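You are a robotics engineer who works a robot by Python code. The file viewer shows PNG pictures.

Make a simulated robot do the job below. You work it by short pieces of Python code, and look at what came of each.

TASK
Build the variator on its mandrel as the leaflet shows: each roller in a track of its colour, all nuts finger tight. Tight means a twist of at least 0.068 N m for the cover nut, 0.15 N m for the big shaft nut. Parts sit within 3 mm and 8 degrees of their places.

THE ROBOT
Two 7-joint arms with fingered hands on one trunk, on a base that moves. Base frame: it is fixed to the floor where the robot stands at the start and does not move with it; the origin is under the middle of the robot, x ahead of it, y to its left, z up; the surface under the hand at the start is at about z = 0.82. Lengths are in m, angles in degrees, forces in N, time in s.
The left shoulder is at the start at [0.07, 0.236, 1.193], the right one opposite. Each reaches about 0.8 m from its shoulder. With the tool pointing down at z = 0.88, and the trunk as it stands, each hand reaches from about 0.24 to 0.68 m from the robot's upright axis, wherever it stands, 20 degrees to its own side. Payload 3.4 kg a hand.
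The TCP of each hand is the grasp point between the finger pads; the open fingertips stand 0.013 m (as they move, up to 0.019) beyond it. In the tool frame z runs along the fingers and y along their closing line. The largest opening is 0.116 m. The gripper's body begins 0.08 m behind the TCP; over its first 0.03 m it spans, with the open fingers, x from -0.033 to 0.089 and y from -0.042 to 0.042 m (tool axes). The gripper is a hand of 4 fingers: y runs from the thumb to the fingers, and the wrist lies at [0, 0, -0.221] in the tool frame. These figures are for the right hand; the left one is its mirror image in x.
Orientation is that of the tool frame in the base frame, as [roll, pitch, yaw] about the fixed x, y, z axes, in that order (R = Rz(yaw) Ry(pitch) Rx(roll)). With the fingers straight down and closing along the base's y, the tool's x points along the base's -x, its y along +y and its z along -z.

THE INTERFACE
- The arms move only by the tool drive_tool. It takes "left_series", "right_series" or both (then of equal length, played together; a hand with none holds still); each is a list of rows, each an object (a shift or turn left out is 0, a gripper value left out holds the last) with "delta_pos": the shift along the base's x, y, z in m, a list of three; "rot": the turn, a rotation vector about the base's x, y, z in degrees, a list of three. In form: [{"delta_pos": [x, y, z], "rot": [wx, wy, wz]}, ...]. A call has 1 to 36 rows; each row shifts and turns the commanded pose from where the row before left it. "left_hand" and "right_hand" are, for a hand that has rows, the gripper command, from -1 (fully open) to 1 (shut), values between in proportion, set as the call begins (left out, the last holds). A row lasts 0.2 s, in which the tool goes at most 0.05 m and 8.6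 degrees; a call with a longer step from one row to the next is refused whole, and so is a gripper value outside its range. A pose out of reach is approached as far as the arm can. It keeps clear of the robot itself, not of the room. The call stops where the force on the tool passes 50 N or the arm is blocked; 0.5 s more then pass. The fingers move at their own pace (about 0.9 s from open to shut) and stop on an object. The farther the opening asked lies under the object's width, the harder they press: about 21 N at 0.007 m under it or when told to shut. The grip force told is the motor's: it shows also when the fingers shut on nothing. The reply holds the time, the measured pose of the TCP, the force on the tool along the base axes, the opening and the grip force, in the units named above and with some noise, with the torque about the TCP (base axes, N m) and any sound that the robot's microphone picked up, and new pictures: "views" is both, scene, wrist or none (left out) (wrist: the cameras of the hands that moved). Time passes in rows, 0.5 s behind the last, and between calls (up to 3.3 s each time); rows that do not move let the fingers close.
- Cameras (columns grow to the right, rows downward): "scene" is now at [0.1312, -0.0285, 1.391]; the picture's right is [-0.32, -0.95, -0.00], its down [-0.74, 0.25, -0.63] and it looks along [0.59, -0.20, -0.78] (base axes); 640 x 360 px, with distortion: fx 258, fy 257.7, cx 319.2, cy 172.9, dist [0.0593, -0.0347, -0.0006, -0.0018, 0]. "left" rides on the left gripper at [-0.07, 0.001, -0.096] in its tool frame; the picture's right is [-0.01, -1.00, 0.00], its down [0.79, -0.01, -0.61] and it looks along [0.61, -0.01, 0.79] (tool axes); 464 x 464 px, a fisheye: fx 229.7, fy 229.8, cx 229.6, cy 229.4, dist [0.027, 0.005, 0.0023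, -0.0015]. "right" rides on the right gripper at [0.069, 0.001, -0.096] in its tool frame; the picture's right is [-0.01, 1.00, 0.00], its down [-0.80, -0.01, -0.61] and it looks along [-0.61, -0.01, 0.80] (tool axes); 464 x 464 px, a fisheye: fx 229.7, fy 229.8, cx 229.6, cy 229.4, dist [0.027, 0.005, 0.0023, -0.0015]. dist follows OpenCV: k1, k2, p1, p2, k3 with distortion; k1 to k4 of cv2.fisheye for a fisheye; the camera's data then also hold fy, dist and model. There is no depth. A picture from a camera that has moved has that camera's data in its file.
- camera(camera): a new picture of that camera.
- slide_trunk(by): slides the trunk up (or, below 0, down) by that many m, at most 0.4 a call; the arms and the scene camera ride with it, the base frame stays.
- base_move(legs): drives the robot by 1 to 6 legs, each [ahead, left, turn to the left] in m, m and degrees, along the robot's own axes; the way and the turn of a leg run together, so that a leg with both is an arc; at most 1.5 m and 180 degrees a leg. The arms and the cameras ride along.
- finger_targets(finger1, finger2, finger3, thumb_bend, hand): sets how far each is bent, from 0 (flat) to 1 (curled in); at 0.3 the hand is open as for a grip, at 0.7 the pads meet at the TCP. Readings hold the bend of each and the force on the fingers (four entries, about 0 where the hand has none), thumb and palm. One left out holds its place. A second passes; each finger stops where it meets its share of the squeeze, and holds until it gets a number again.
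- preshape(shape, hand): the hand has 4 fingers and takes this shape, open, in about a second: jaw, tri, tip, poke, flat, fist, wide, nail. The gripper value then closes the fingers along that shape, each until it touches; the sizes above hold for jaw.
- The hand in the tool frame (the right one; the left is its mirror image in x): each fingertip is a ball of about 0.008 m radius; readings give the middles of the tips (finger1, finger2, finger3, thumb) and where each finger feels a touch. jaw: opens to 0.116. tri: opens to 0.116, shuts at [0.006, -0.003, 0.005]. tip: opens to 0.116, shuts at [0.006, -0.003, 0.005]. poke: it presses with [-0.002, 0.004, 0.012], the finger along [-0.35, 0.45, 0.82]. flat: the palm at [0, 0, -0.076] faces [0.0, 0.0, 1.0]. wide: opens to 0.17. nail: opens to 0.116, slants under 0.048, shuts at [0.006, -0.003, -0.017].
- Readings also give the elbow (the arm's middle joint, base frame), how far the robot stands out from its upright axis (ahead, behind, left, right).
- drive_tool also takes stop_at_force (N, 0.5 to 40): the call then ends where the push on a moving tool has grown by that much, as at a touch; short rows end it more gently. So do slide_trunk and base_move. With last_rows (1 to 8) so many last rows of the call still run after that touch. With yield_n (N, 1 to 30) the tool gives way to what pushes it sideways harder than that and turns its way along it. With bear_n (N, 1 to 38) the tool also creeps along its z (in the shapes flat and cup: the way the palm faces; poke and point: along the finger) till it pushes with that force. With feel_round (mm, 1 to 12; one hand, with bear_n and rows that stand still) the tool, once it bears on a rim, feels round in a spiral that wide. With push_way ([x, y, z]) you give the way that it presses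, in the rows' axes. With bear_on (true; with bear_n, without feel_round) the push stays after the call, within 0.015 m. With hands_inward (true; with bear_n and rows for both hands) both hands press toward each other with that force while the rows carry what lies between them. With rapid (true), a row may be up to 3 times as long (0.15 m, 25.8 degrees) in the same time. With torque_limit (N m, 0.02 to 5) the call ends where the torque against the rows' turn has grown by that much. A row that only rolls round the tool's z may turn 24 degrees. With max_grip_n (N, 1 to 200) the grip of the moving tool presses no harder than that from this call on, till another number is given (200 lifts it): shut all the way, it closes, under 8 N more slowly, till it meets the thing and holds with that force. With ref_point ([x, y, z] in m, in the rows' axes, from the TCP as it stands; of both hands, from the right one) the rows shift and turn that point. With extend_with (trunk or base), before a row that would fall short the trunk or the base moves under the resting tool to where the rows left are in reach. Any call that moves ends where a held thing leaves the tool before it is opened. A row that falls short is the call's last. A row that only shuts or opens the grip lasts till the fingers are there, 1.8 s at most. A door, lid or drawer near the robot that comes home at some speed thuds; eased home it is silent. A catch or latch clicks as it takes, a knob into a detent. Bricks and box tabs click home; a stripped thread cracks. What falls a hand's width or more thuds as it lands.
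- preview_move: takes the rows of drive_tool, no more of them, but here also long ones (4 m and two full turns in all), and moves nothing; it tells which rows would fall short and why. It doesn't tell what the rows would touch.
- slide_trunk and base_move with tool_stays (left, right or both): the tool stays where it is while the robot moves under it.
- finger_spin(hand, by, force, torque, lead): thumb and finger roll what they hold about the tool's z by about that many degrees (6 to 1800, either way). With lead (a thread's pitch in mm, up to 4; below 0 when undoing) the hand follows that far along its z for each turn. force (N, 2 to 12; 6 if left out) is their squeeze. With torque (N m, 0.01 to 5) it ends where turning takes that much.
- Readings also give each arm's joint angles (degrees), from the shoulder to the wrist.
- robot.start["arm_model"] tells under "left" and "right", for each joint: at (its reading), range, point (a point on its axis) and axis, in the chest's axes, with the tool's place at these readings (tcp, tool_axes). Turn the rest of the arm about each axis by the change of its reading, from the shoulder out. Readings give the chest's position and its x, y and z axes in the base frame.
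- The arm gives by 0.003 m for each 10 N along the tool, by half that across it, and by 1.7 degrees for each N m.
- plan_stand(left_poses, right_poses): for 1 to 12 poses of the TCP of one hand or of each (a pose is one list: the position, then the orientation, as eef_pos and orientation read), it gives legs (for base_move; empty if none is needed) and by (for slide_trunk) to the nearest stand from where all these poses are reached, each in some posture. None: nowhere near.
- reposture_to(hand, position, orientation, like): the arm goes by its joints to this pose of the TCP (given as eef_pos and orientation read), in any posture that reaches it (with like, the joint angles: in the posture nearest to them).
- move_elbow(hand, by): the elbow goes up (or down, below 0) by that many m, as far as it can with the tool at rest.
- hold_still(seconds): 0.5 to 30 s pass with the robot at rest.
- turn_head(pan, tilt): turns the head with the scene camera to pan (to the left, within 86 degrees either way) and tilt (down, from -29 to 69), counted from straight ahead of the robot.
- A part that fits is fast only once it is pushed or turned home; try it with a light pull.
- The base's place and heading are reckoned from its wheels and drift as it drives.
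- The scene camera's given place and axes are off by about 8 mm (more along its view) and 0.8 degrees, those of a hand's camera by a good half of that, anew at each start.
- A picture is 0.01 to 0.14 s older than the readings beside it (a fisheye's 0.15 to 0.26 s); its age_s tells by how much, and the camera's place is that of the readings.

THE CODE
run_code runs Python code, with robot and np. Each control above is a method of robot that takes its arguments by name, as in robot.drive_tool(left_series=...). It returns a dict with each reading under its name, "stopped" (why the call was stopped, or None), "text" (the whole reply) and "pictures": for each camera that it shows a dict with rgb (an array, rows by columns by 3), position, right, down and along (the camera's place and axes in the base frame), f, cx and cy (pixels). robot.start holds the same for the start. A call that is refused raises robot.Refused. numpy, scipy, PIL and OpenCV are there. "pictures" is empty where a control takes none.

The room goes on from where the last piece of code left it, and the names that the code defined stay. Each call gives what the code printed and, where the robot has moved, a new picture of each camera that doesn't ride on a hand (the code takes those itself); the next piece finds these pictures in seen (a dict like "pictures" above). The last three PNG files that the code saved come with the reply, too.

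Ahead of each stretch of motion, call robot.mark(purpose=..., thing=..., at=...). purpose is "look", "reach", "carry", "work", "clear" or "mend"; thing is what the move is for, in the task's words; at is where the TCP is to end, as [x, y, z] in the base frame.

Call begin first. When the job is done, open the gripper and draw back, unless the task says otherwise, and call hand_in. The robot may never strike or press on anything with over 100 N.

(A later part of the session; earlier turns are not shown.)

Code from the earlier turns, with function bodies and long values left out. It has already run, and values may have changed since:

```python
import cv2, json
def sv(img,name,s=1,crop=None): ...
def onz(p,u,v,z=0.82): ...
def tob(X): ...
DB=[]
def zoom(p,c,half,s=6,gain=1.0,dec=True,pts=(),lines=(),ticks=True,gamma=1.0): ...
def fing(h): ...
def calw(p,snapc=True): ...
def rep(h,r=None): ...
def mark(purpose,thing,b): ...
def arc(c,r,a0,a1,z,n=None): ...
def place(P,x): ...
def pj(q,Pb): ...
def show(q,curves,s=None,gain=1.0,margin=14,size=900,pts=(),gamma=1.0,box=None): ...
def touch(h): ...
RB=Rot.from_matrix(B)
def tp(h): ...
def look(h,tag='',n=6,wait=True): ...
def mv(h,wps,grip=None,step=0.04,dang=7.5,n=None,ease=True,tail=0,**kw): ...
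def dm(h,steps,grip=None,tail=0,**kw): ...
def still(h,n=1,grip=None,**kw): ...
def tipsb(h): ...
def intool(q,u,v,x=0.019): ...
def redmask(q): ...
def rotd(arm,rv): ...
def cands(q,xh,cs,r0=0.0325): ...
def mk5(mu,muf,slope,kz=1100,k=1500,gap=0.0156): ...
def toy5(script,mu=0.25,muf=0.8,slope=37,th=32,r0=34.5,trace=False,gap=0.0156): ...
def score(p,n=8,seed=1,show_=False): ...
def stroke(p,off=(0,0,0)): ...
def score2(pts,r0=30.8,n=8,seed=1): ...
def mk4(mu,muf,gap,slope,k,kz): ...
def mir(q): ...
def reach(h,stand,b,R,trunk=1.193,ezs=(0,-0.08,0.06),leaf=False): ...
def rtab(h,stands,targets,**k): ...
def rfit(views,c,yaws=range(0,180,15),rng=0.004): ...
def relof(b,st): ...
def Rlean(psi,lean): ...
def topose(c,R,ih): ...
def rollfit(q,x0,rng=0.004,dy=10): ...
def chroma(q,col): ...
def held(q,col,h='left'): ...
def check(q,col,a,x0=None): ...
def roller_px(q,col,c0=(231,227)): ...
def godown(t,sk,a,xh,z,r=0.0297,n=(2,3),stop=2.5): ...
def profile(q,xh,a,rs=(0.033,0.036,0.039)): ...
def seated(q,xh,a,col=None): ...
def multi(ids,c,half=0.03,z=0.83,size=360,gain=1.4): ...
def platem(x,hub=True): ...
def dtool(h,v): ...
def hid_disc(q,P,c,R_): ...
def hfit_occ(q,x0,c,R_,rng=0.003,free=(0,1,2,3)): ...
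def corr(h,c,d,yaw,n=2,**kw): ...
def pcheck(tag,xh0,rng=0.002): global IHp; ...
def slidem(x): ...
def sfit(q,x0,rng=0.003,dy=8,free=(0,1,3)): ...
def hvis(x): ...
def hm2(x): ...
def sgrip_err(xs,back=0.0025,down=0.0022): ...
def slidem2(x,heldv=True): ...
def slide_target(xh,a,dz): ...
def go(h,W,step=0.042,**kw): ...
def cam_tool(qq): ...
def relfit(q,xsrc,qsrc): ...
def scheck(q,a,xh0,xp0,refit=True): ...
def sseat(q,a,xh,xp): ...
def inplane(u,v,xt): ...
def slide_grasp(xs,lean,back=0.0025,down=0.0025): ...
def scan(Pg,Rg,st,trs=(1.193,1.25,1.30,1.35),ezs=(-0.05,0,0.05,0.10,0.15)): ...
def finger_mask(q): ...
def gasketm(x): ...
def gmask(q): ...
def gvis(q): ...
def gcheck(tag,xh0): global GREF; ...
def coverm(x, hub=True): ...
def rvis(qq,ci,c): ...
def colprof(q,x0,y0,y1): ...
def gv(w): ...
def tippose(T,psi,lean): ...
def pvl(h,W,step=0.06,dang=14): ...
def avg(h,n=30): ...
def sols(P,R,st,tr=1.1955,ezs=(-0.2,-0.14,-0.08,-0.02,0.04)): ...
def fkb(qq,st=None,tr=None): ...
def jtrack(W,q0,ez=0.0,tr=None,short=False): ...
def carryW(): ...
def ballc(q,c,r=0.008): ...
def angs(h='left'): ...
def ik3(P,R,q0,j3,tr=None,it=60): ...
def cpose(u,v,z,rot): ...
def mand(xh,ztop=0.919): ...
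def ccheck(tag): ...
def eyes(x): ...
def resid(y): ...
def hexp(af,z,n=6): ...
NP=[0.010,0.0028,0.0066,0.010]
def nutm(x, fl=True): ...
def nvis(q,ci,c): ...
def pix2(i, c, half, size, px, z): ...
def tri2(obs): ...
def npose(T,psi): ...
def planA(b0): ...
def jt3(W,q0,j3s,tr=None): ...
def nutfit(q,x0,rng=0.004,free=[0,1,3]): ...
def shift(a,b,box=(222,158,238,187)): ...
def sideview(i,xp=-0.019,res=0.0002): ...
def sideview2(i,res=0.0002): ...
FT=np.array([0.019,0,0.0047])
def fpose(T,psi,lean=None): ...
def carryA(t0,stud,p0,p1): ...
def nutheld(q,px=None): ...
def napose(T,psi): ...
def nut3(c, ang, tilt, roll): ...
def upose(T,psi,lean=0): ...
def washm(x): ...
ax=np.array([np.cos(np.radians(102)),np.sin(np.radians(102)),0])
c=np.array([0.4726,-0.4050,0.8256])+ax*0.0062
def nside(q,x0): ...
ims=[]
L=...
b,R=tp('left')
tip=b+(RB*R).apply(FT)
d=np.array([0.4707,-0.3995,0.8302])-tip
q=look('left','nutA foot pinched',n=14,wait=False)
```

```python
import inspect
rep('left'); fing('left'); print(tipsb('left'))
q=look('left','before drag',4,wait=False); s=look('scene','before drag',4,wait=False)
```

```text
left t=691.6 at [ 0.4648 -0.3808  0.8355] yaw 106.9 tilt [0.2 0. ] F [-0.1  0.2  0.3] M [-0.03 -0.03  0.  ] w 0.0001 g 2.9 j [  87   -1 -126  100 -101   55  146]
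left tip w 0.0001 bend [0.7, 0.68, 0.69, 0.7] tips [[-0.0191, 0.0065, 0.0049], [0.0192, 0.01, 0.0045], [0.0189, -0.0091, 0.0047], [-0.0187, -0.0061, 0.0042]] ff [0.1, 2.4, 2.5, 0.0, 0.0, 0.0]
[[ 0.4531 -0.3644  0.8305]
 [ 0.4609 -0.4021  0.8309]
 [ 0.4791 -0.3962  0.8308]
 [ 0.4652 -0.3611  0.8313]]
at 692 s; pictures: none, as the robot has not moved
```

```python
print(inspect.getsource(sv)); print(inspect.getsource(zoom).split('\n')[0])
sv(q['rgb'],'a') if False else None
from PIL import Image
Image.fromarray(cv2.resize(q['rgb'],(928,928),interpolation=cv2.INTER_CUBIC)).save('a.png')
Image.fromarray(cv2.resize(s['rgb'],(1280,720),interpolation=cv2.INTER_CUBIC)).save('b.png')
Image.fromarray(zoom(q,(230,238),50,9,1.5)).save('c.png')
```

```text
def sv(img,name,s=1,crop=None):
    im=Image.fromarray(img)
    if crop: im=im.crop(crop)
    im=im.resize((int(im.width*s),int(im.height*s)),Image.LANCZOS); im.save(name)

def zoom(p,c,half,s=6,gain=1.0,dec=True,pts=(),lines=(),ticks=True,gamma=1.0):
at 692 s; pictures: a.png, b.png, c.png
```

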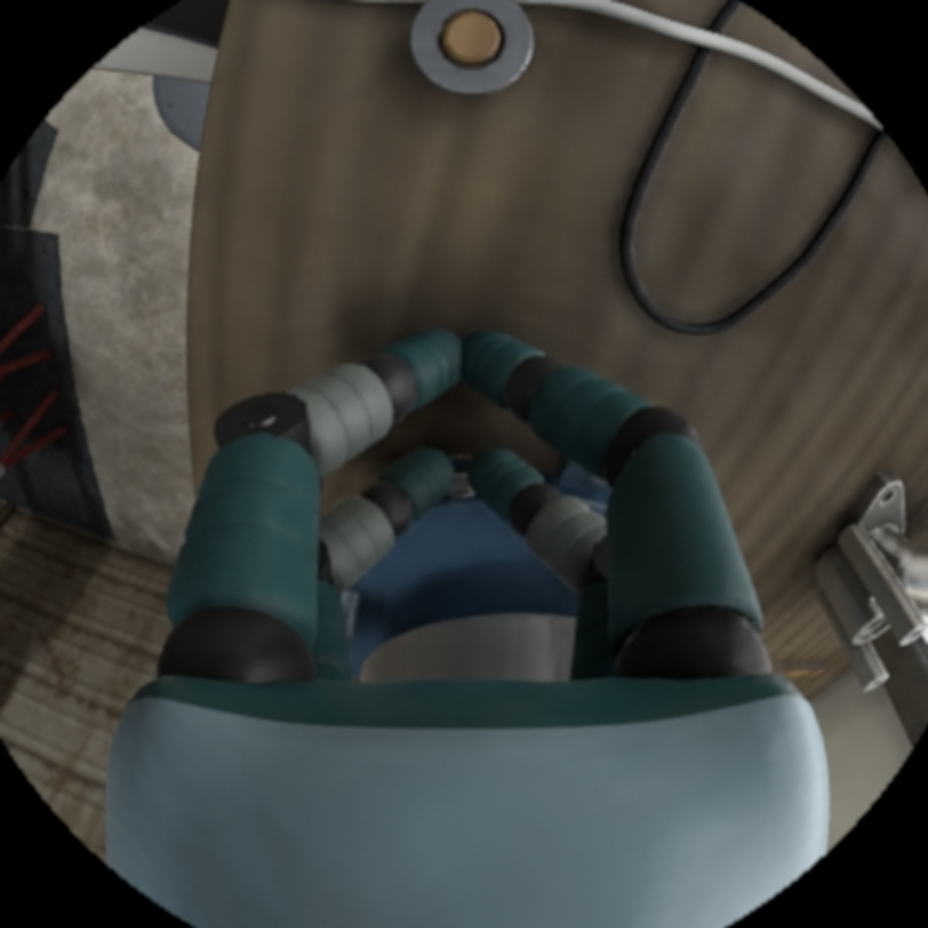

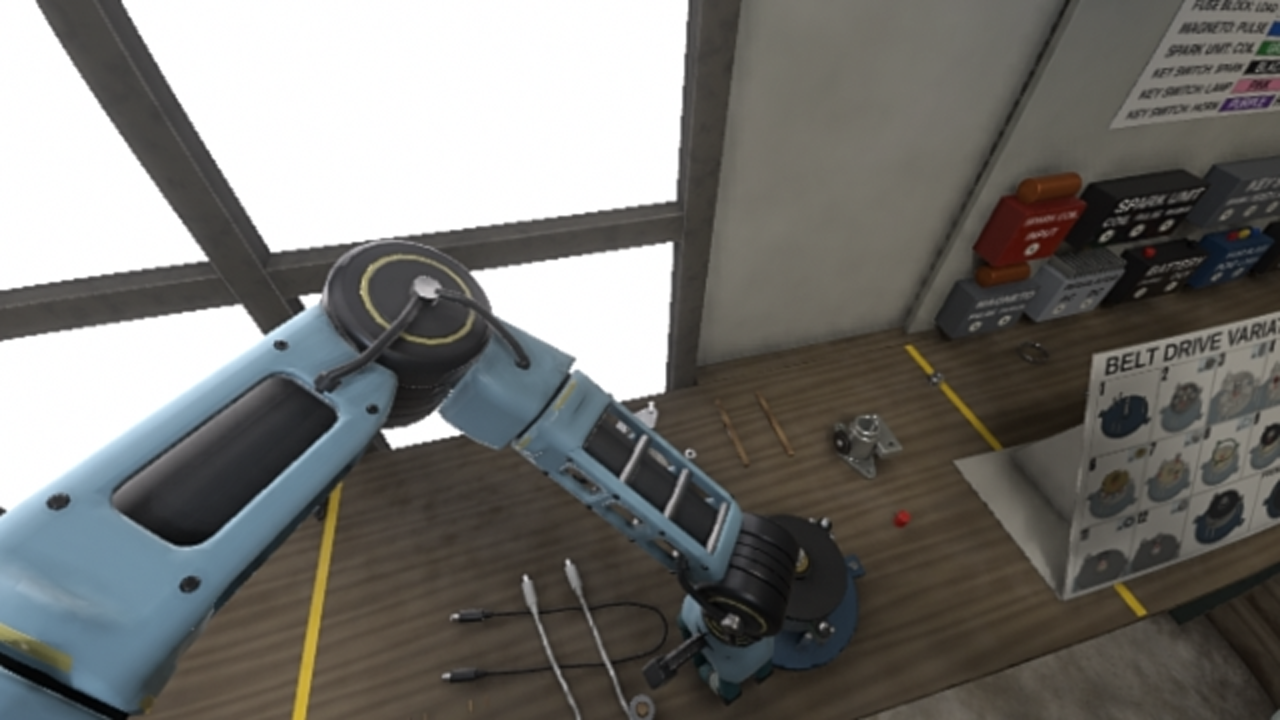

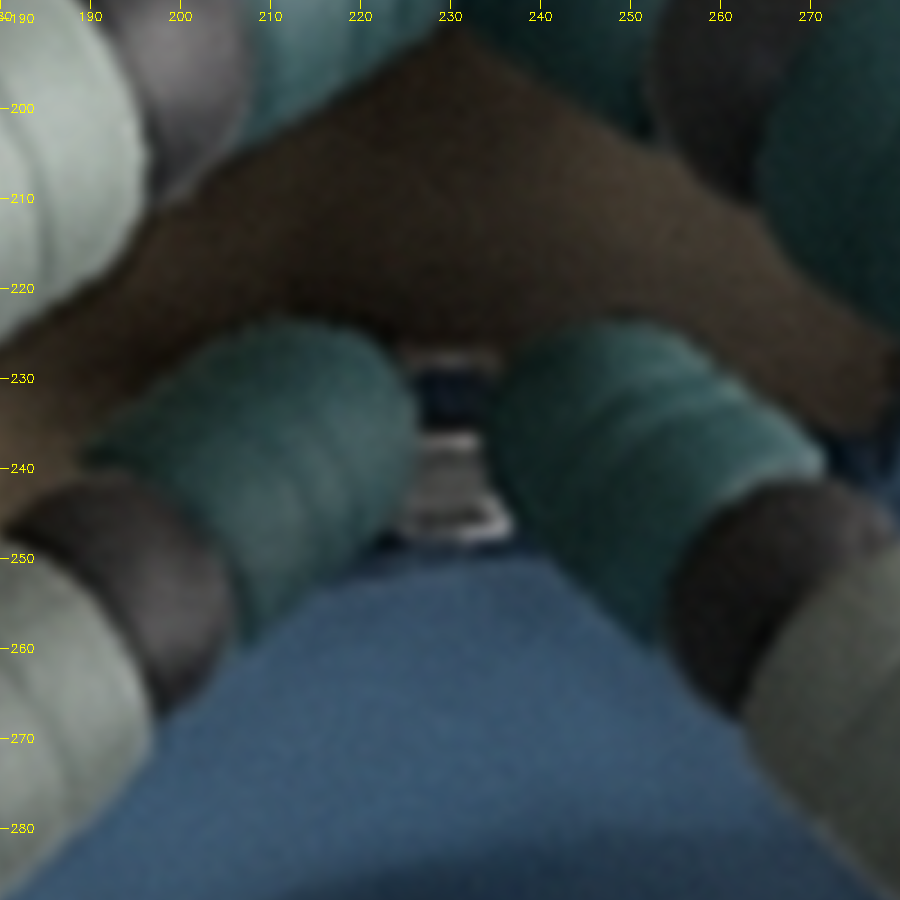

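```python
b,R=tp('left'); F0=b+(RB*R).apply(FT); print(F0)
d=np.array([np.cos(np.radians(97)),np.sin(np.radians(97)),0])
mark('mend','cover nut',b+0.065*d)
r=dm('left',[(0.003*d,0,2),(0.024*d,0,6),(0.003*d,0,1)]); fing('left'); angs()
q1=look('left','drag1',4,wait=False)
Image.fromarray(np.hstack([zoom(q,(230,238),30,12,1.8),zoom(q1,(230,238),30,12,1.8)])).save('c.png')
sv(q1['rgb'],'a.png',2)
```

```text
[ 0.4704 -0.399   0.8308]
left t=693.9 at [ 0.4612 -0.351   0.8355] yaw 106.9 tilt [0.2 0. ] F [-0.8 -0.   0.7] M [-0.04 -0.01 -0.01] w 0.0001 g 3.1 j [  88    3 -128  106 -105   54  151]
  >> stops so far: 1
left tip w 0.0001 bend [0.7, 0.7, 0.71, 0.7] tips [[-0.0195, 0.0068, 0.0036], [0.0191, 0.0083, 0.0026], [0.0185, -0.0062, 0.0031], [-0.019, -0.0051, 0.0054]] ff [0.0, 0.0, 0.0, 0.0, 0.0, 0.0]
contact offsets (bench), angle under equator, place []
at 694 s; pictures: scene, c.png, a.png
```

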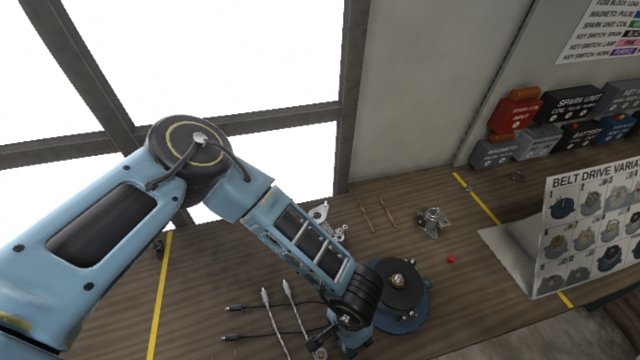

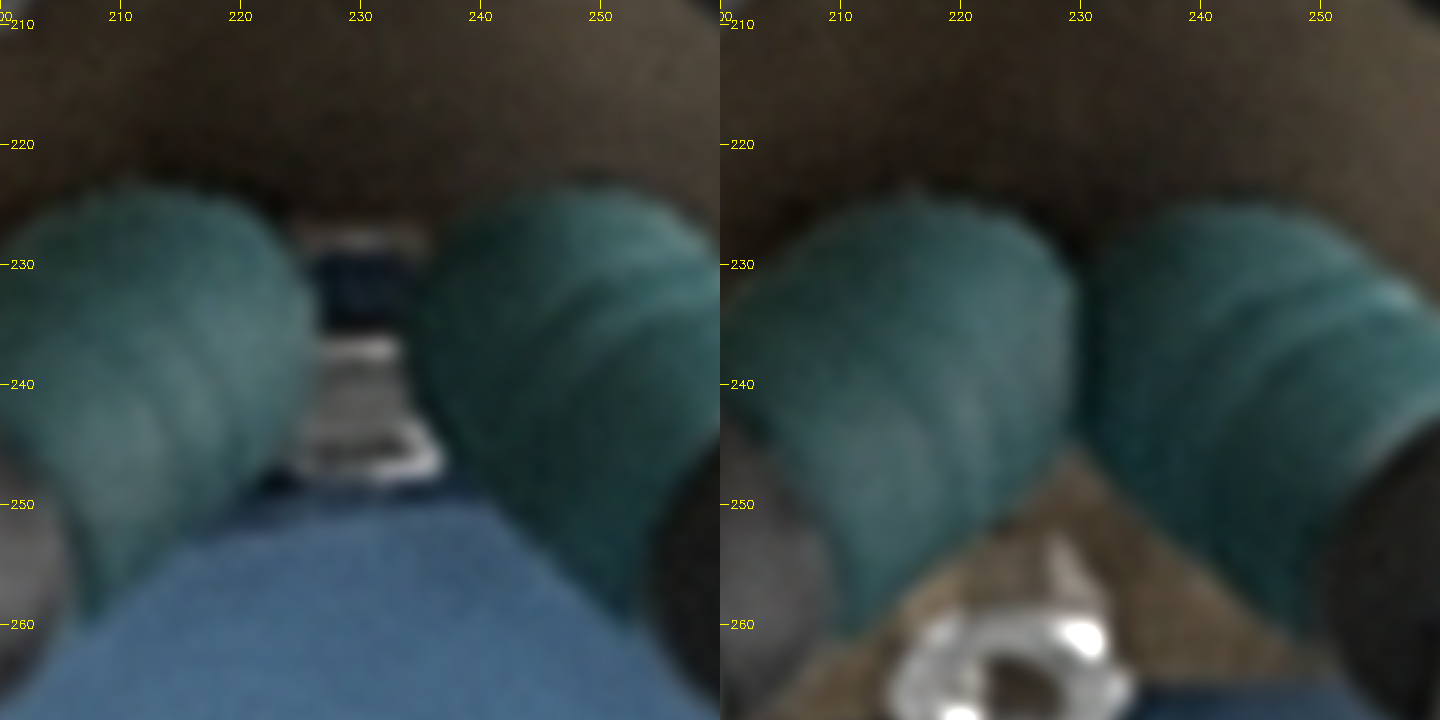

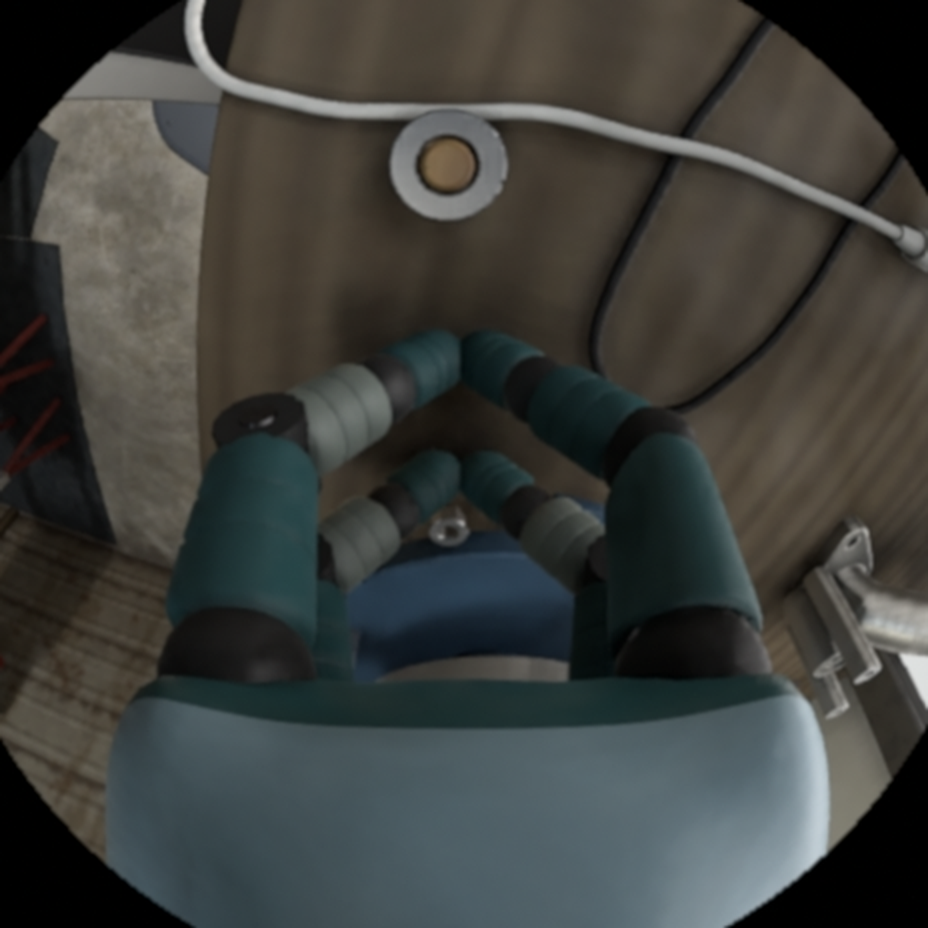

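```python
q1=look('left','nut after drag',10,wait=False)
print(tob(onz(q1,225,264,0.8289)),tob(q1['position']))
c=tob(onz(q1,225,264,0.8289))
Image.fromarray(np.hstack([zoom(q1,(225,263),20,18,1.2),zoom(q1,(225,263),20,18,1.0,dec=False,gamma=0.7)])).save('c.png')
s1=look('scene','nut after drag',8,wait=False)
p=pj(s1,c)[0]; print(p)
Image.fromarray(zoom(s1,p,30,12,1.5)).save('b.png'); print(NP)
```

```text
[ 0.4702 -0.3944  0.8289] [ 0.4396 -0.2861  0.9371]
[362.4576 322.7052]
[0.01, 0.0028, 0.0064, 0.0083]
at 694 s; pictures: c.png, b.png
```

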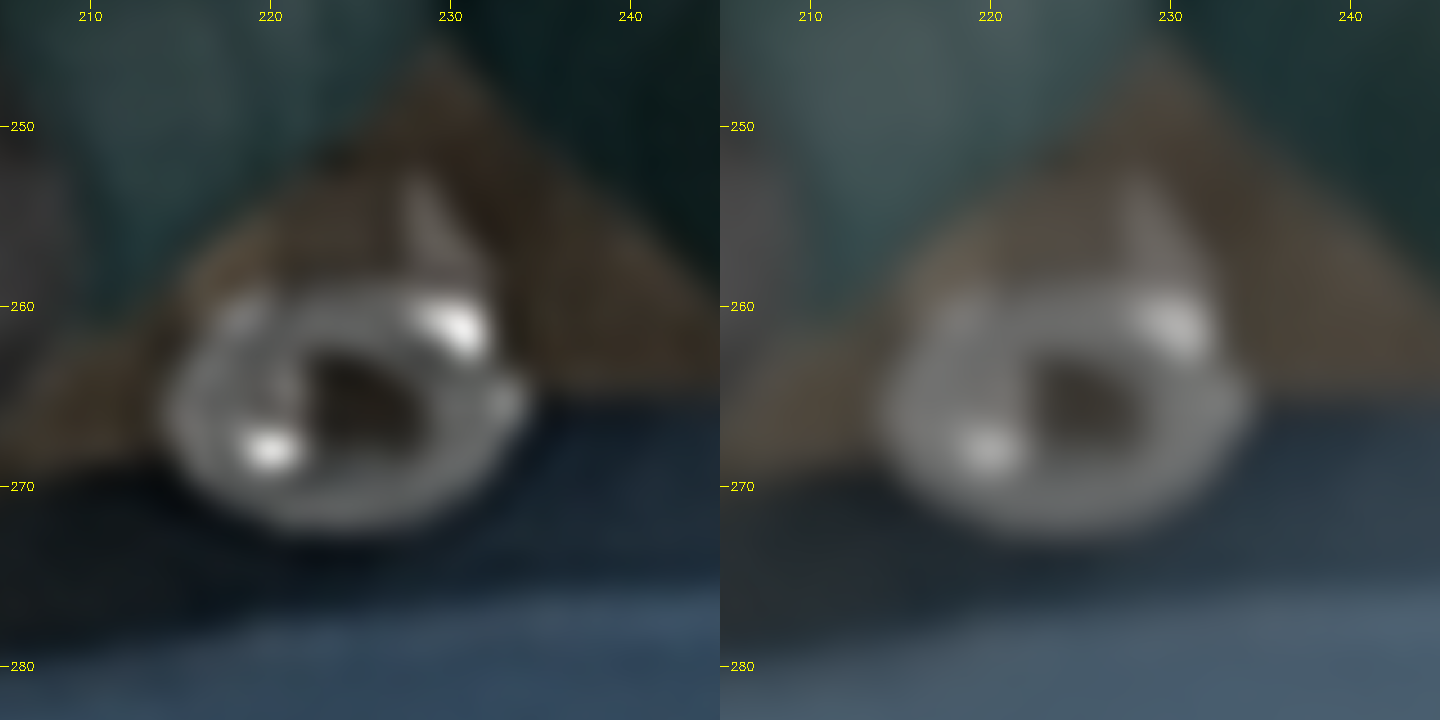

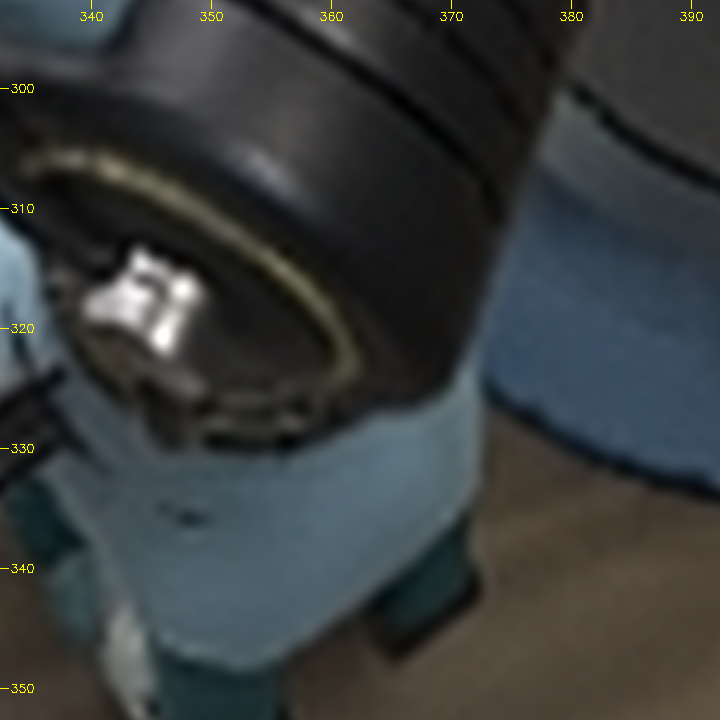

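```python
def nutinv(x):
    L=[arc((0,0),0.0064,0,360,0,36),arc((0,0),0.0028,0,360,0,20)]+hexp(0.010,-0.0083)
    return [place(P,x) for P in L]
c=tob(onz(q1,224,266,0.8289)); xa=np.r_[c,107,0,0]; print(xa)
Image.fromarray(np.hstack([show(q1,nutinv(xa),gain=1.3,margin=6,size=700),show(q1,nutm(xa),gain=1.3,margin=6,size=700)])).save('c.png')
for p in DB[-75:]:
    st=p['st']
    if p['cam']=='left': print(p['id'],p['tag'],'t %.0f'%st['t'],st.get('left_shape'),np.round(st['left_width'],4),st['left_finger forces'][:4],np.round(st['left_joint angles']).astype(int).tolist())
```

```text
[  0.4701  -0.3965   0.8289 107.       0.       0.    ]
205 cover high t 514 wide 0.118 [0.0, 0.0, 0.0, 0.1] [97, 102, -91, 90, -91, 96, 104]
206 cover hover t 516 wide 0.118 [0.0, 0.1, 0.0, 0.0] [84, 97, -105, 86, -88, 68, 104]
207 cover down t 519 wide 0.1181 [0.2, 0.0, 0.1, 0.0] [81, 95, -108, 84, -86, 63, 104]
208 cover lifted t 523 wide 0.0933 [0.1, 0.0, 0.0, 0.0] [81, 96, -106, 85, -87, 66, 104]
209 cover hub hover t 526 fingers 0.147 [0.0, 0.0, 0.0, 0.0] [80, 100, -106, 90, -88, 65, 106]
210 cover again t 528 wide 0.1152 [0.0, 0.0, 0.0, 0.0] [81, 96, -105, 85, -87, 66, 104]
211 cover grip 2 t 532 wide 0.095 [10.3, 9.7, 9.1, 0.1] [79, 95, -106, 84, -86, 63, 104]
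212 cover lifted t 535 wide 0.0794 [0.0, 0.0, 0.0, 0.0] [79, 96, -104, 85, -87, 65, 104]
213 nail open t 537 nail 0.0276 [0.0, 0.0, 0.1, 0.0] [80, 96, -104, 85, -87, 66, 104]
214 nail over hub t 539 nail 0.058 [0.1, 0.0, 0.0, 0.0] [78, 99, -104, 89, -88, 64, 105]
215 nail 48 t 541 nail 0.0478 [0.0, 0.1, 0.1, 0.0] [78, 99, -104, 89, -87, 64, 105]
216 nail down t 544 nail 0.0476 [1.6, 1.6, 1.2, 0.0] [76, 98, -106, 88, -87, 61, 105]
218  t 544 nail 0.0476 [1.6, 1.6, 1.2, 0.0] [76, 98, -106, 88, -87, 61, 105]
219 cover nails t 544 nail 0.0476 [1.6, 1.6, 1.2, 0.0] [76, 98, -106, 88, -87, 61, 105]
220 cover fingers t 548 fingers 0.0881 [0.0, 0.0, 0.0, 0.1] [77, 100, -102, 90, -88, 65, 105]
221 cover fingers2 t 549 fingers 0.1007 [0.0, 0.0, 0.0, 0.0] [77, 100, -102, 90, -88, 65, 105]
222 cover lifted t 558 fingers 0.1207 [0.1, 0.1, 0.3, 0.1] [77, 101, -102, 91, -88, 66, 105]
223 cover lean hover t 567 fingers 0.1207 [0.0, 0.0, 0.1, 0.1] [53, 108, -112, 118, 144, 55, 53]
224 cover lean low t 570 fingers 0.1207 [0.1, 0.0, 0.0, 0.0] [52, 103, -115, 114, 144, 58, 56]
225 cover lifted lean t 576 fingers 0.1207 [0.0, 6.0, 5.9, 0.0] [52, 105, -114, 117, 144, 58, 54]
226 cover hover t 584 fingers 0.1207 [0.1, 5.9, 5.9, 0.1] [94, 23, -120, 94, 3, 36, 162]
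228 cover over studs t 586 fingers 0.1207 [0.1, 6.0, 5.8, 0.0] [90, 23, -120, 91, 2, 35, 159]
230 cover centred t 587 fingers 0.1207 [0.1, 5.9, 6.0, 0.0] [90, 23, -120, 92, 2, 35, 159]
231 cover on studs t 589 fingers 0.1207 [0.1, 1.3, 4.4, 0.0] [90, 24, -120, 92, 2, 34, 158]
233 cover released t 592 fingers 0.1207 [0.0, 0.0, 0.0, 0.0] [90, 23, -120, 92, 2, 35, 158]
235 nutA hover t 600 tip 0.023 [0.0, 0.1, 0.0, 0.1] [45, 147, -99, 143, -94, 39, 20]
237 nutA low t 603 tip 0.023 [0.0, 0.0, 0.0, 0.1] [51, 125, -114, 131, -117, 34, 54]
238 nutA down t 606 tip 0.023 [0.1, 0.0, 0.1, 0.0] [53, 120, -119, 128, -121, 32, 59]
239 nutA pinched t 609 tip 0.0029 [4.6, 0.0, 0.1, 0.0] [53, 120, -119, 128, -122, 32, 60]
240 nutA lifted t 611 tip 0.0009 [0.0, 0.1, 0.0, 0.0] [51, 123, -117, 130, -120, 32, 58]
241 nutA again t 612 tip 0.0149 [0.1, 0.0, 0.0, 0.0] [51, 123, -117, 130, -120, 32, 58]
242 nutA pinched 2 t 616 tip 0.003 [4.4, 0.0, 0.0, 0.1] [52, 120, -119, 128, -122, 30, 59]
243 nutA lifted 2 t 617 tip 0.0024 [2.9, 0.1, 0.0, 0.0] [52, 122, -118, 128, -120, 30, 58]
244 nutA lifted 3 t 619 tip 0.0024 [2.9, 0.0, 0.0, 0.0] [52, 122, -118, 128, -120, 30, 58]
245 nutA over stud t 620 tip 0.0014 [0.0, 0.0, 0.1, 0.1] [48, 124, -105, 132, -111, 38, 48]
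246 nutA nail hover t 624 nail 0.0301 [0.1, 0.0, 0.0, 0.0] [47, 121, -112, 128, -116, 32, 49]
247 nutA lean hover t 631 tip 0.0192 [0.0, 0.0, 0.0, 0.0] [45, 83, -96, 83, -76, 102, 100]
248 nutA lean down t 635 tip 0.021 [0.1, 2.4, 1.2, 0.0] [47, 76, -103, 75, -74, 97, 97]
249 nutA lean pinched t 637 tip 0.003 [0.0, 5.0, 3.4, 0.0] [47, 76, -103, 75, -74, 97, 97]
250 nutA lean lifted t 638 tip 0.003 [0.1, 3.3, 3.3, 0.0] [47, 78, -103, 77, -74, 98, 98]
251 nutA over stud t 643 tip 0.0001 [0.0, 0.0, 0.0, 0.1] [74, 16, -107, 82, -28, 47, 172]
253 nutA side hover t 646 tip 0.0374 [0.0, 0.1, 0.1, 0.0] [72, 30, -119, 82, -27, 65, 147]
254 nutA side low t 648 tip 0.0227 [0.0, 0.0, 0.1, 0.0] [69, 28, -119, 77, -28, 66, 144]
255 nutA tipped? t 651 tip 0.0234 [0.0, 0.0, 0.0, 0.0] [68, 29, -120, 77, -28, 66, 143]
256 nutA side 2 t 652 tip 0.0233 [0.0, 0.1, 0.0, 0.0] [70, 28, -119, 77, -27, 67, 145]
257 nutA rim t 654 tip 0.0233 [0.1, 0.0, 0.0, 0.0] [69, 25, -118, 73, -27, 68, 145]
258 nutA rim 2 t 654 tip 0.0233 [0.0, 0.0, 0.0, 0.1] [69, 25, -118, 73, -27, 68, 145]
259 nutA rim 3 t 655 tip 0.0233 [0.0, 0.1, 0.0, 0.0] [69, 25, -118, 73, -27, 68, 145]
261 nutA rim 4 t 656 tip 0.0233 [0.0, 0.1, 0.7, 0.1] [69, 25, -118, 72, -27, 68, 145]
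262 nutA tipped 2 t 660 tip 0.0237 [0.0, 0.0, 0.0, 0.0] [69, 29, -119, 76, -28, 67, 144]
263 nutA shoved t 662 tip 0.004 [0.0, 0.0, 0.0, 0.0] [68, 28, -119, 77, -28, 66, 144]
264 nutA cable back t 664 tip 0.0043 [0.0, 0.0, 0.0, 0.1] [69, 29, -119, 76, -28, 68, 144]
265 nutA lean down 2 t 668 tip 0.0161 [0.0, 1.0, 0.0, 0.1] [68, 24, -120, 73, -30, 70, 142]
266 nutA lean pinched 2 t 670 tip 0.0044 [0.1, 1.0, 1.2, 0.0] [68, 24, -120, 72, -29, 71, 142]
267 nutA lean lifted 2 t 671 tip 0.0055 [0.0, 2.2, 2.2, 0.0] [69, 24, -120, 73, -29, 71, 143]
268 nutA low carry t 673 tip 0.0054 [0.0, 3.3, 3.2, 0.0] [68, 20, -118, 70, -28, 69, 145]
269 nutA over stud 2 t 676 tip 0.0053 [0.1, 0.0, 0.0, 0.0] [76, 7, -111, 70, -22, 59, 164]
271 nutA foot hover t 680 tip 0.0219 [0.0, 0.0, 0.0, 0.0] [107, -9, -132, 106, -83, 43, 158]
272 nutA foot low t 683 tip 0.0165 [0.0, 0.0, 0.0, 0.1] [96, -5, -131, 101, -93, 48, 147]
273 nutA dragged t 687 tip 0.0056 [0.0, 0.1, 0.0, 0.0] [89, 2, -128, 106, -104, 54, 151]
274 nutA foot pinched t 692 tip 0.0001 [0.1, 2.4, 2.5, 0.0] [87, -1, -126, 100, -101, 55, 146]
275 before drag t 692 tip 0.0001 [0.1, 2.4, 2.5, 0.0] [87, -1, -126, 100, -101, 55, 146]
277 drag1 t 694 tip 0.0001 [0.0, 0.0, 0.0, 0.0] [88, 3, -128, 106, -105, 54, 151]
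278 nut after drag t 694 tip 0.0001 [0.0, 0.0, 0.0, 0.0] [88, 3, -128, 106, -105, 54, 151]
at 694 s; pictures: c.png
```

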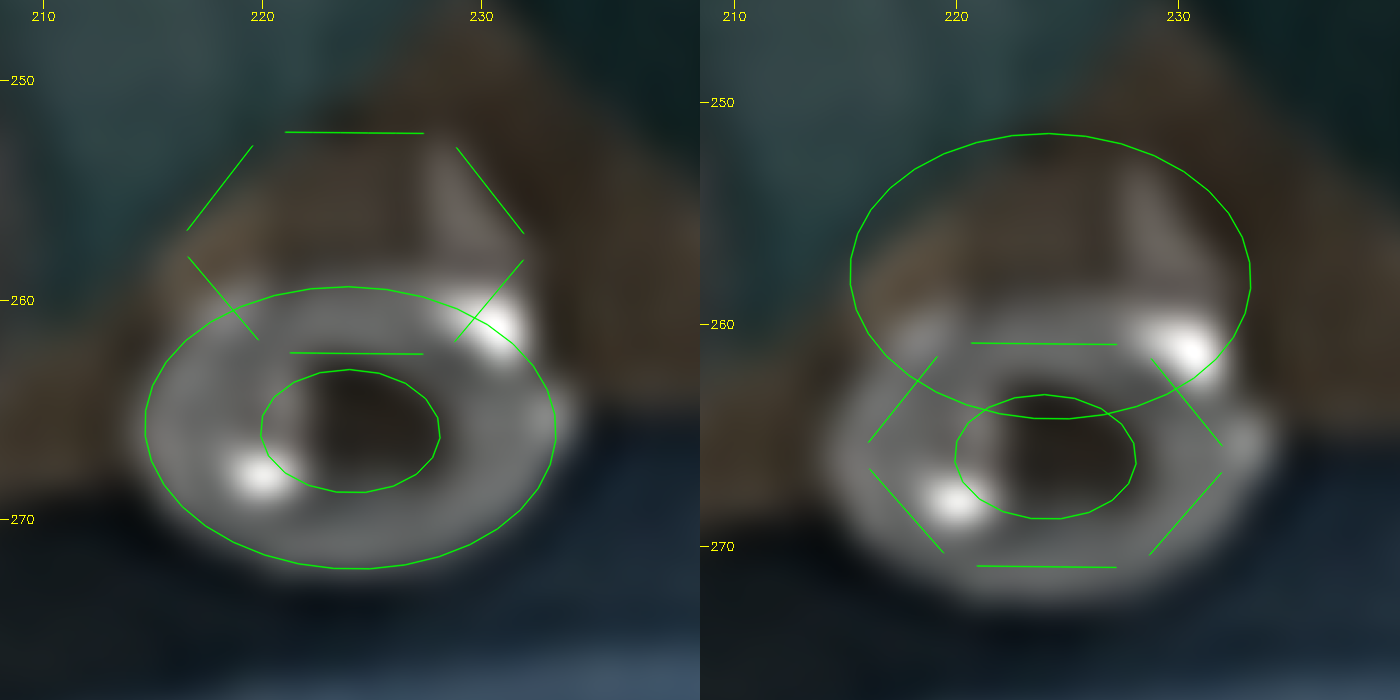

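```python
for i in (213,215,216,246,237,239,242,243,244,249,250,266,267,268,269):
    st=DB[i]['st']; print(i,DB[i]['tag'],st['left_width'],st['left_bend'],st['left_fingertips'],st.get('left_touch'),st['left_finger forces'])
a=calw(DB[246]); b_=calw(DB[213])
Image.fromarray(np.hstack([zoom(a,(230,220),90,5,1.8),zoom(b_,(230,220),90,5,1.8)])).save('c.png')
print(robot.start['text'][:3000])
```

```text
213 nail open 0.0276 [0.64, 0.63, 0.64, 0.48] [[-0.0189, 0.0237, -0.0161], [0.0188, 0.023, -0.0158], [0.0187, -0.0228, -0.0169], [-0.0182, -0.0244, -0.0159]] None [0.0, 0.0, 0.1, 0.0, 0.1, 0.1]
215 nail 48 0.0478 [0.58, 0.58, 0.58, 0.48] [[-0.0189, 0.0288, -0.0138], [0.0208, 0.0285, -0.014], [0.0195, -0.0278, -0.0151], [-0.0188, -0.0274, -0.014]] None [0.0, 0.1, 0.1, 0.0, 0.0, 0.2]
216 nail down 0.0476 [0.58, 0.58, 0.58, 0.48] [[-0.0192, 0.0276, -0.0142], [0.0189, 0.0279, -0.0144], [0.0195, -0.0278, -0.0151], [-0.0188, -0.0274, -0.014]] [[-0.0198, 0.0279, -0.0037], [0.0186, 0.0292, -0.0037], [0.0187, -0.0278, -0.0045], [-0.0199, -0.028, -0.0043]] [1.6, 1.6, 1.2, 0.0, 2.0, 0.0]
246 nutA nail hover 0.0301 [0.64, 0.63, 0.63, 0.48] [[-0.0187, 0.0229, -0.0178], [0.0188, 0.0224, -0.0169], [0.0185, -0.0232, -0.0166], [-0.0189, -0.023, -0.0186]] None [0.1, 0.0, 0.0, 0.0, 0.1, 0.0]
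237 nutA low 0.023 [0.62, 0.62, 0.62, 0.62] [[-0.0194, 0.0197, 0.0046], [0.019, 0.0197, 0.0051], [0.0194, -0.0196, 0.0053], [-0.0194, -0.0199, 0.0059]] None [0.0, 0.0, 0.0, 0.1, 0.1, 0.0]
239 nutA pinched 0.0029 [0.67, 0.71, 0.71, 0.69] [[-0.0189, 0.0122, 0.0044], [0.0183, 0.0065, 0.0043], [0.0188, -0.0067, 0.0041], [-0.0193, -0.0103, 0.0048]] [[-0.0195, 0.0064, 0.0059], None, None, [-0.0178, -0.0038, 0.0057]] [4.6, 0.0, 0.1, 0.0, 4.3, 0.1]
242 nutA pinched 2 0.003 [0.67, 0.71, 0.71, 0.68] [[-0.019, 0.0112, 0.0046], [0.0196, 0.0072, 0.0041], [0.0188, -0.0062, 0.0043], [-0.0192, -0.01, 0.0055]] [[-0.0197, 0.0079, 0.0075], None, None, [-0.0196, -0.0064, 0.0079]] [4.4, 0.0, 0.0, 0.1, 4.7, 0.0]
243 nutA lifted 2 0.0024 [0.67, 0.71, 0.71, 0.69] [[-0.019, 0.0112, 0.0046], [0.0196, 0.0072, 0.0041], [0.0188, -0.0062, 0.0043], [-0.0192, -0.01, 0.0055]] [[-0.0188, 0.0064, 0.0073], None, None, [-0.0197, -0.0041, 0.0057]] [2.9, 0.1, 0.0, 0.0, 3.0, 0.0]
244 nutA lifted 3 0.0024 [0.67, 0.71, 0.71, 0.69] [[-0.019, 0.0112, 0.0046], [0.0196, 0.0072, 0.0041], [0.0188, -0.0062, 0.0043], [-0.0192, -0.01, 0.0055]] [[-0.0189, 0.0062, 0.0071], None, None, [-0.0188, -0.0042, 0.0058]] [2.9, 0.0, 0.0, 0.0, 3.0, 0.0]
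249 nutA lean pinched 0.003 [0.71, 0.67, 0.68, 0.69] [[-0.0186, 0.0057, 0.0035], [0.0187, 0.012, 0.0055], [0.0184, -0.01, 0.0043], [-0.0186, -0.0067, 0.0034]] [None, [0.0203, 0.0084, 0.0079], [0.019, -0.0041, 0.0043], None] [0.0, 5.0, 3.4, 0.0, 0.0, 0.0]
250 nutA lean lifted 0.003 [0.71, 0.67, 0.68, 0.69] [[-0.0186, 0.0057, 0.0035], [0.0187, 0.012, 0.0055], [0.0184, -0.01, 0.0043], [-0.0186, -0.0067, 0.0034]] [None, [0.0183, 0.0061, 0.005], [0.0187, -0.0034, 0.0052], None] [0.1, 3.3, 3.3, 0.0, 0.1, 0.0]
266 nutA lean pinched 2 0.0044 [0.68, 0.67, 0.67, 0.69] [[-0.0186, 0.0106, 0.0056], [0.0194, 0.0123, 0.005], [0.018, -0.0119, 0.0051], [-0.019, -0.0102, 0.005]] [None, [0.0189, 0.005, 0.0047], [0.0195, -0.0053, 0.0061], None] [0.1, 1.0, 1.2, 0.0, 0.1, 0.1]
267 nutA lean lifted 2 0.0055 [0.68, 0.68, 0.68, 0.68] [[-0.0186, 0.0106, 0.0056], [0.0187, 0.011, 0.0051], [0.0191, -0.0115, 0.0049], [-0.0184, -0.011, 0.0052]] [None, [0.0206, 0.0052, 0.0045], [0.0197, -0.0054, 0.0059], None] [0.0, 2.2, 2.2, 0.0, 0.0, 0.1]
268 nutA low carry 0.0054 [0.68, 0.68, 0.68, 0.68] [[-0.0186, 0.0106, 0.0056], [0.0187, 0.011, 0.0051], [0.0191, -0.0115, 0.0049], [-0.0184, -0.011, 0.0052]] [None, [0.0196, 0.0047, 0.0049], [0.0199, -0.0054, 0.0053], None] [0.0, 3.3, 3.2, 0.0, 0.0, 0.0]
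269 nutA over stud 2 0.0053 [0.68, 0.68, 0.68, 0.68] [[-0.0186, 0.0106, 0.0056], [0.0187, 0.011, 0.0051], [0.0191, -0.0115, 0.0049], [-0.0184, -0.011, 0.0052]] None [0.1, 0.0, 0.0, 0.0, 0.0, 0.0]
t: 0.0
left_eef_pos: [0.4096, -0.021, 1.1497]
left_orientation: [179.9, 0.0, 180.0]
left_contact_force: [0.1, 0.0, 0.3]
left_moment: [-0.03, -0.01, 0.0]
left_width: 0.1159
left_gripper_force: 0.1
left_shape: jaw
left_bend: [0.3, 0.3, 0.3, 0.3]
left_finger forces: [0.1, 0.0, 0.0, 0.1, 0.1, 0.0]
left_fingertips: [[-0.0192, 0.066, 0.005], [0.019, 0.0667, 0.0051], [0.0194, -0.0662, 0.0049], [-0.0198, -0.0663, 0.0057]]
left_joint angles: [103.6, 9.9, -73.3, 86.4, -77.2, 109.4, -9.4]
left_elbow: [0.3358, 0.2585, 1.2659]
right_eef_pos: [0.3326, -0.3389, 1.1796]
right_orientation: [179.8, 0.0, 180.0]
right_contact_force: [-0.4, -0.4, -0.8]
right_moment: [0.02, -0.02, -0.02]
right_width: 0.1159
right_gripper_force: 0.1
right_shape: jaw
right_bend: [0.3, 0.3, 0.3, 0.3]
right_finger forces: [0.0, 0.0, 0.0, 0.0, 0.0, 0.1]
right_fingertips: [[0.0195, 0.067, 0.0042], [-0.0186, 0.0664, 0.0047], [-0.0196, -0.0658, 0.0056], [0.0188, -0.0659, 0.005]]
right_joint angles: [12.3, 117.7, 16.0, 117.4, -51.8, 100.6, 122.0]
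right_elbow: [0.0651, -0.4734, 1.3282]
trunk travel left (down, up): [-0.7, 0.24]
robot x, y, heading: [-0.0022, 0.0016, 0.2]
stands out: [0.506, 0.263, 0.32, 0.553]
chest position: [0.0029, -0.0014, 1.1931]
chest axes: [[1.0, 0.0, -0.0022], [0.0, 1.0, 0.0013], [0.0022, -0.0013, 1.0]]
head pan, tilt: [-18.9, 51.1]
at 694 s; pictures: c.png
```

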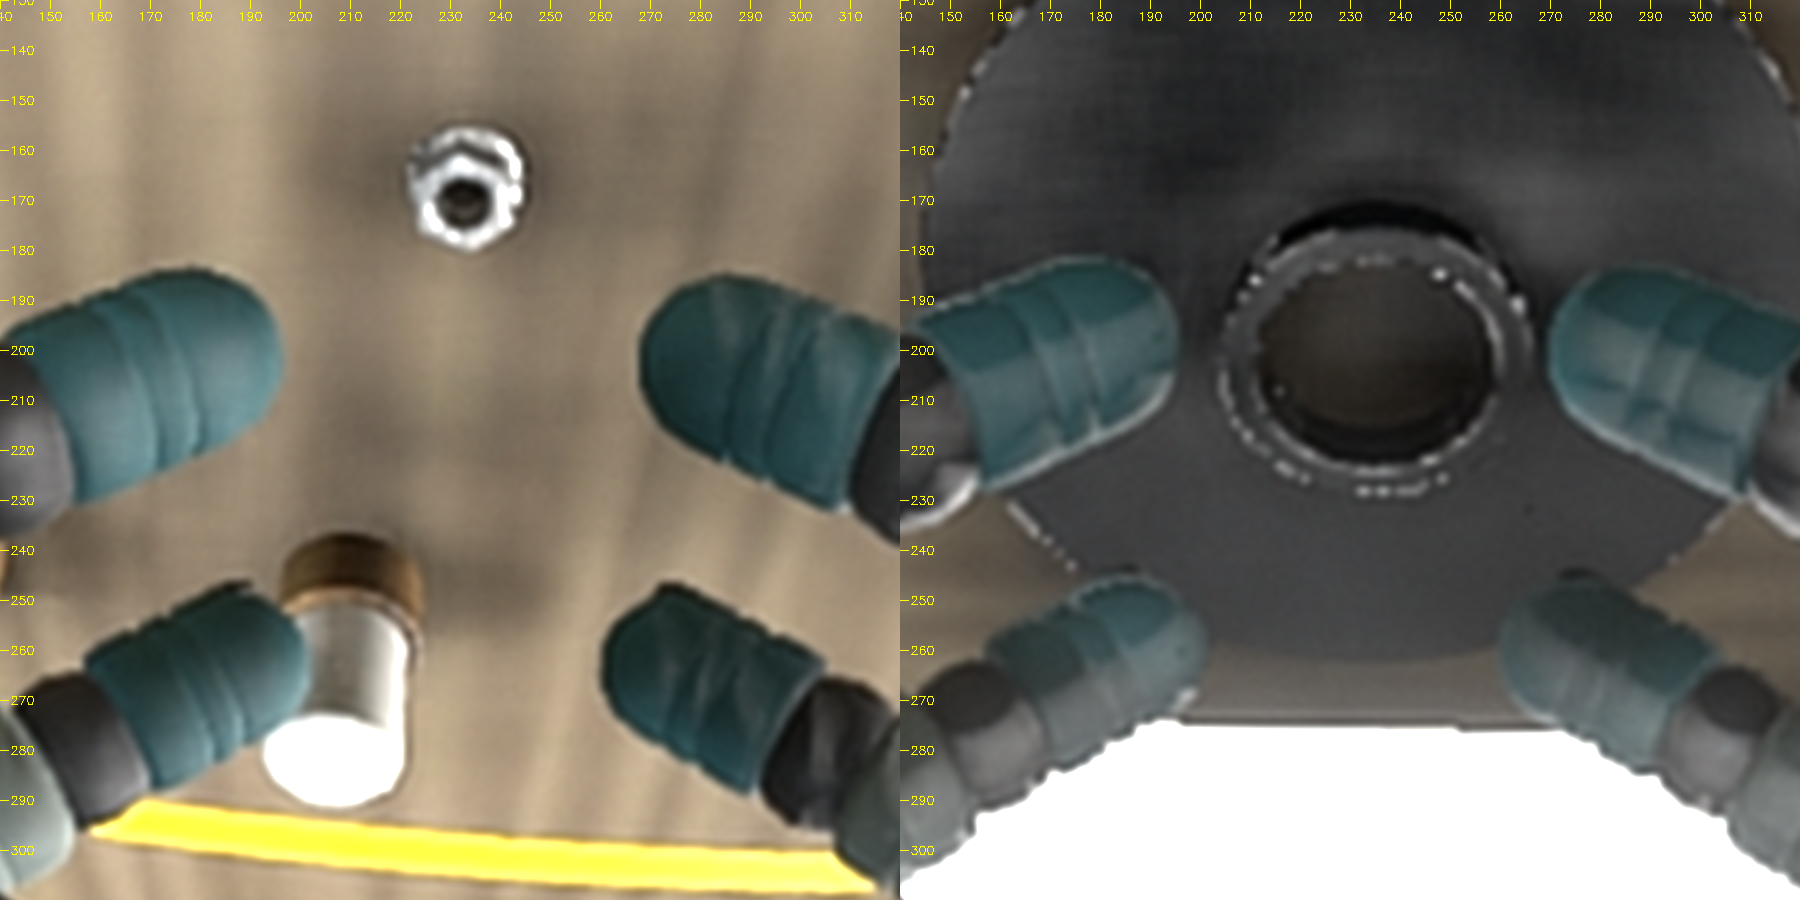

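```python
ims=[zoom(calw(DB[i]),(230,236),22,9,1.8) for i in (249,250,266,267,268)]
ims2=[zoom(calw(DB[i]),(230,178),22,9,1.5) for i in (239,240,242,243,244)]
Image.fromarray(np.vstack([np.hstack(ims),np.hstack(ims2)])).save('c.png')
for i in (239,240,241,242,243,244,245,248,249,250,251,265,266,267,268,269): print(i,DB[i]['st']['t'],np.round(DB[i]['st']['left_eef_pos'],4),DB[i].get('age_s'),DB[i]['st']['left_gripper_force'])
```

```text
239 609.4 [0.504  0.0361 0.8344] 0.212 4.2
240 611.1 [0.504  0.0349 0.8462] 0.209 3.9
241 612.4 [0.504  0.035  0.8462] 0.209 0.0
242 615.5 [0.5019 0.0355 0.8331] 0.21 2.7
243 616.7 [0.5038 0.0366 0.8403] 0.204 3.5
244 618.7 [0.5039 0.0366 0.8403] 0.204 3.1
245 620.5 [0.5299 0.0162 0.8735] 0.211 3.2
248 634.6 [0.5153 0.0548 0.8476] 0.185 0.1
249 636.6 [0.5155 0.0549 0.8479] 0.186 2.5
250 637.5 [0.516  0.055  0.8532] 0.209 3.1
251 643.2 [ 0.3115 -0.5705  0.9576] 0.204 2.9
265 668.2 [ 0.3771 -0.4045  0.8467] 0.208 0.0
266 670.1 [ 0.3771 -0.4043  0.8476] 0.215 0.1
267 671.4 [ 0.3778 -0.4053  0.8522] 0.202 0.0
268 673.0 [ 0.3679 -0.4399  0.852 ] 0.199 0.0
269 676.2 [ 0.3118 -0.5722  0.9526] 0.193 0.0
at 694 s; pictures: c.png
```

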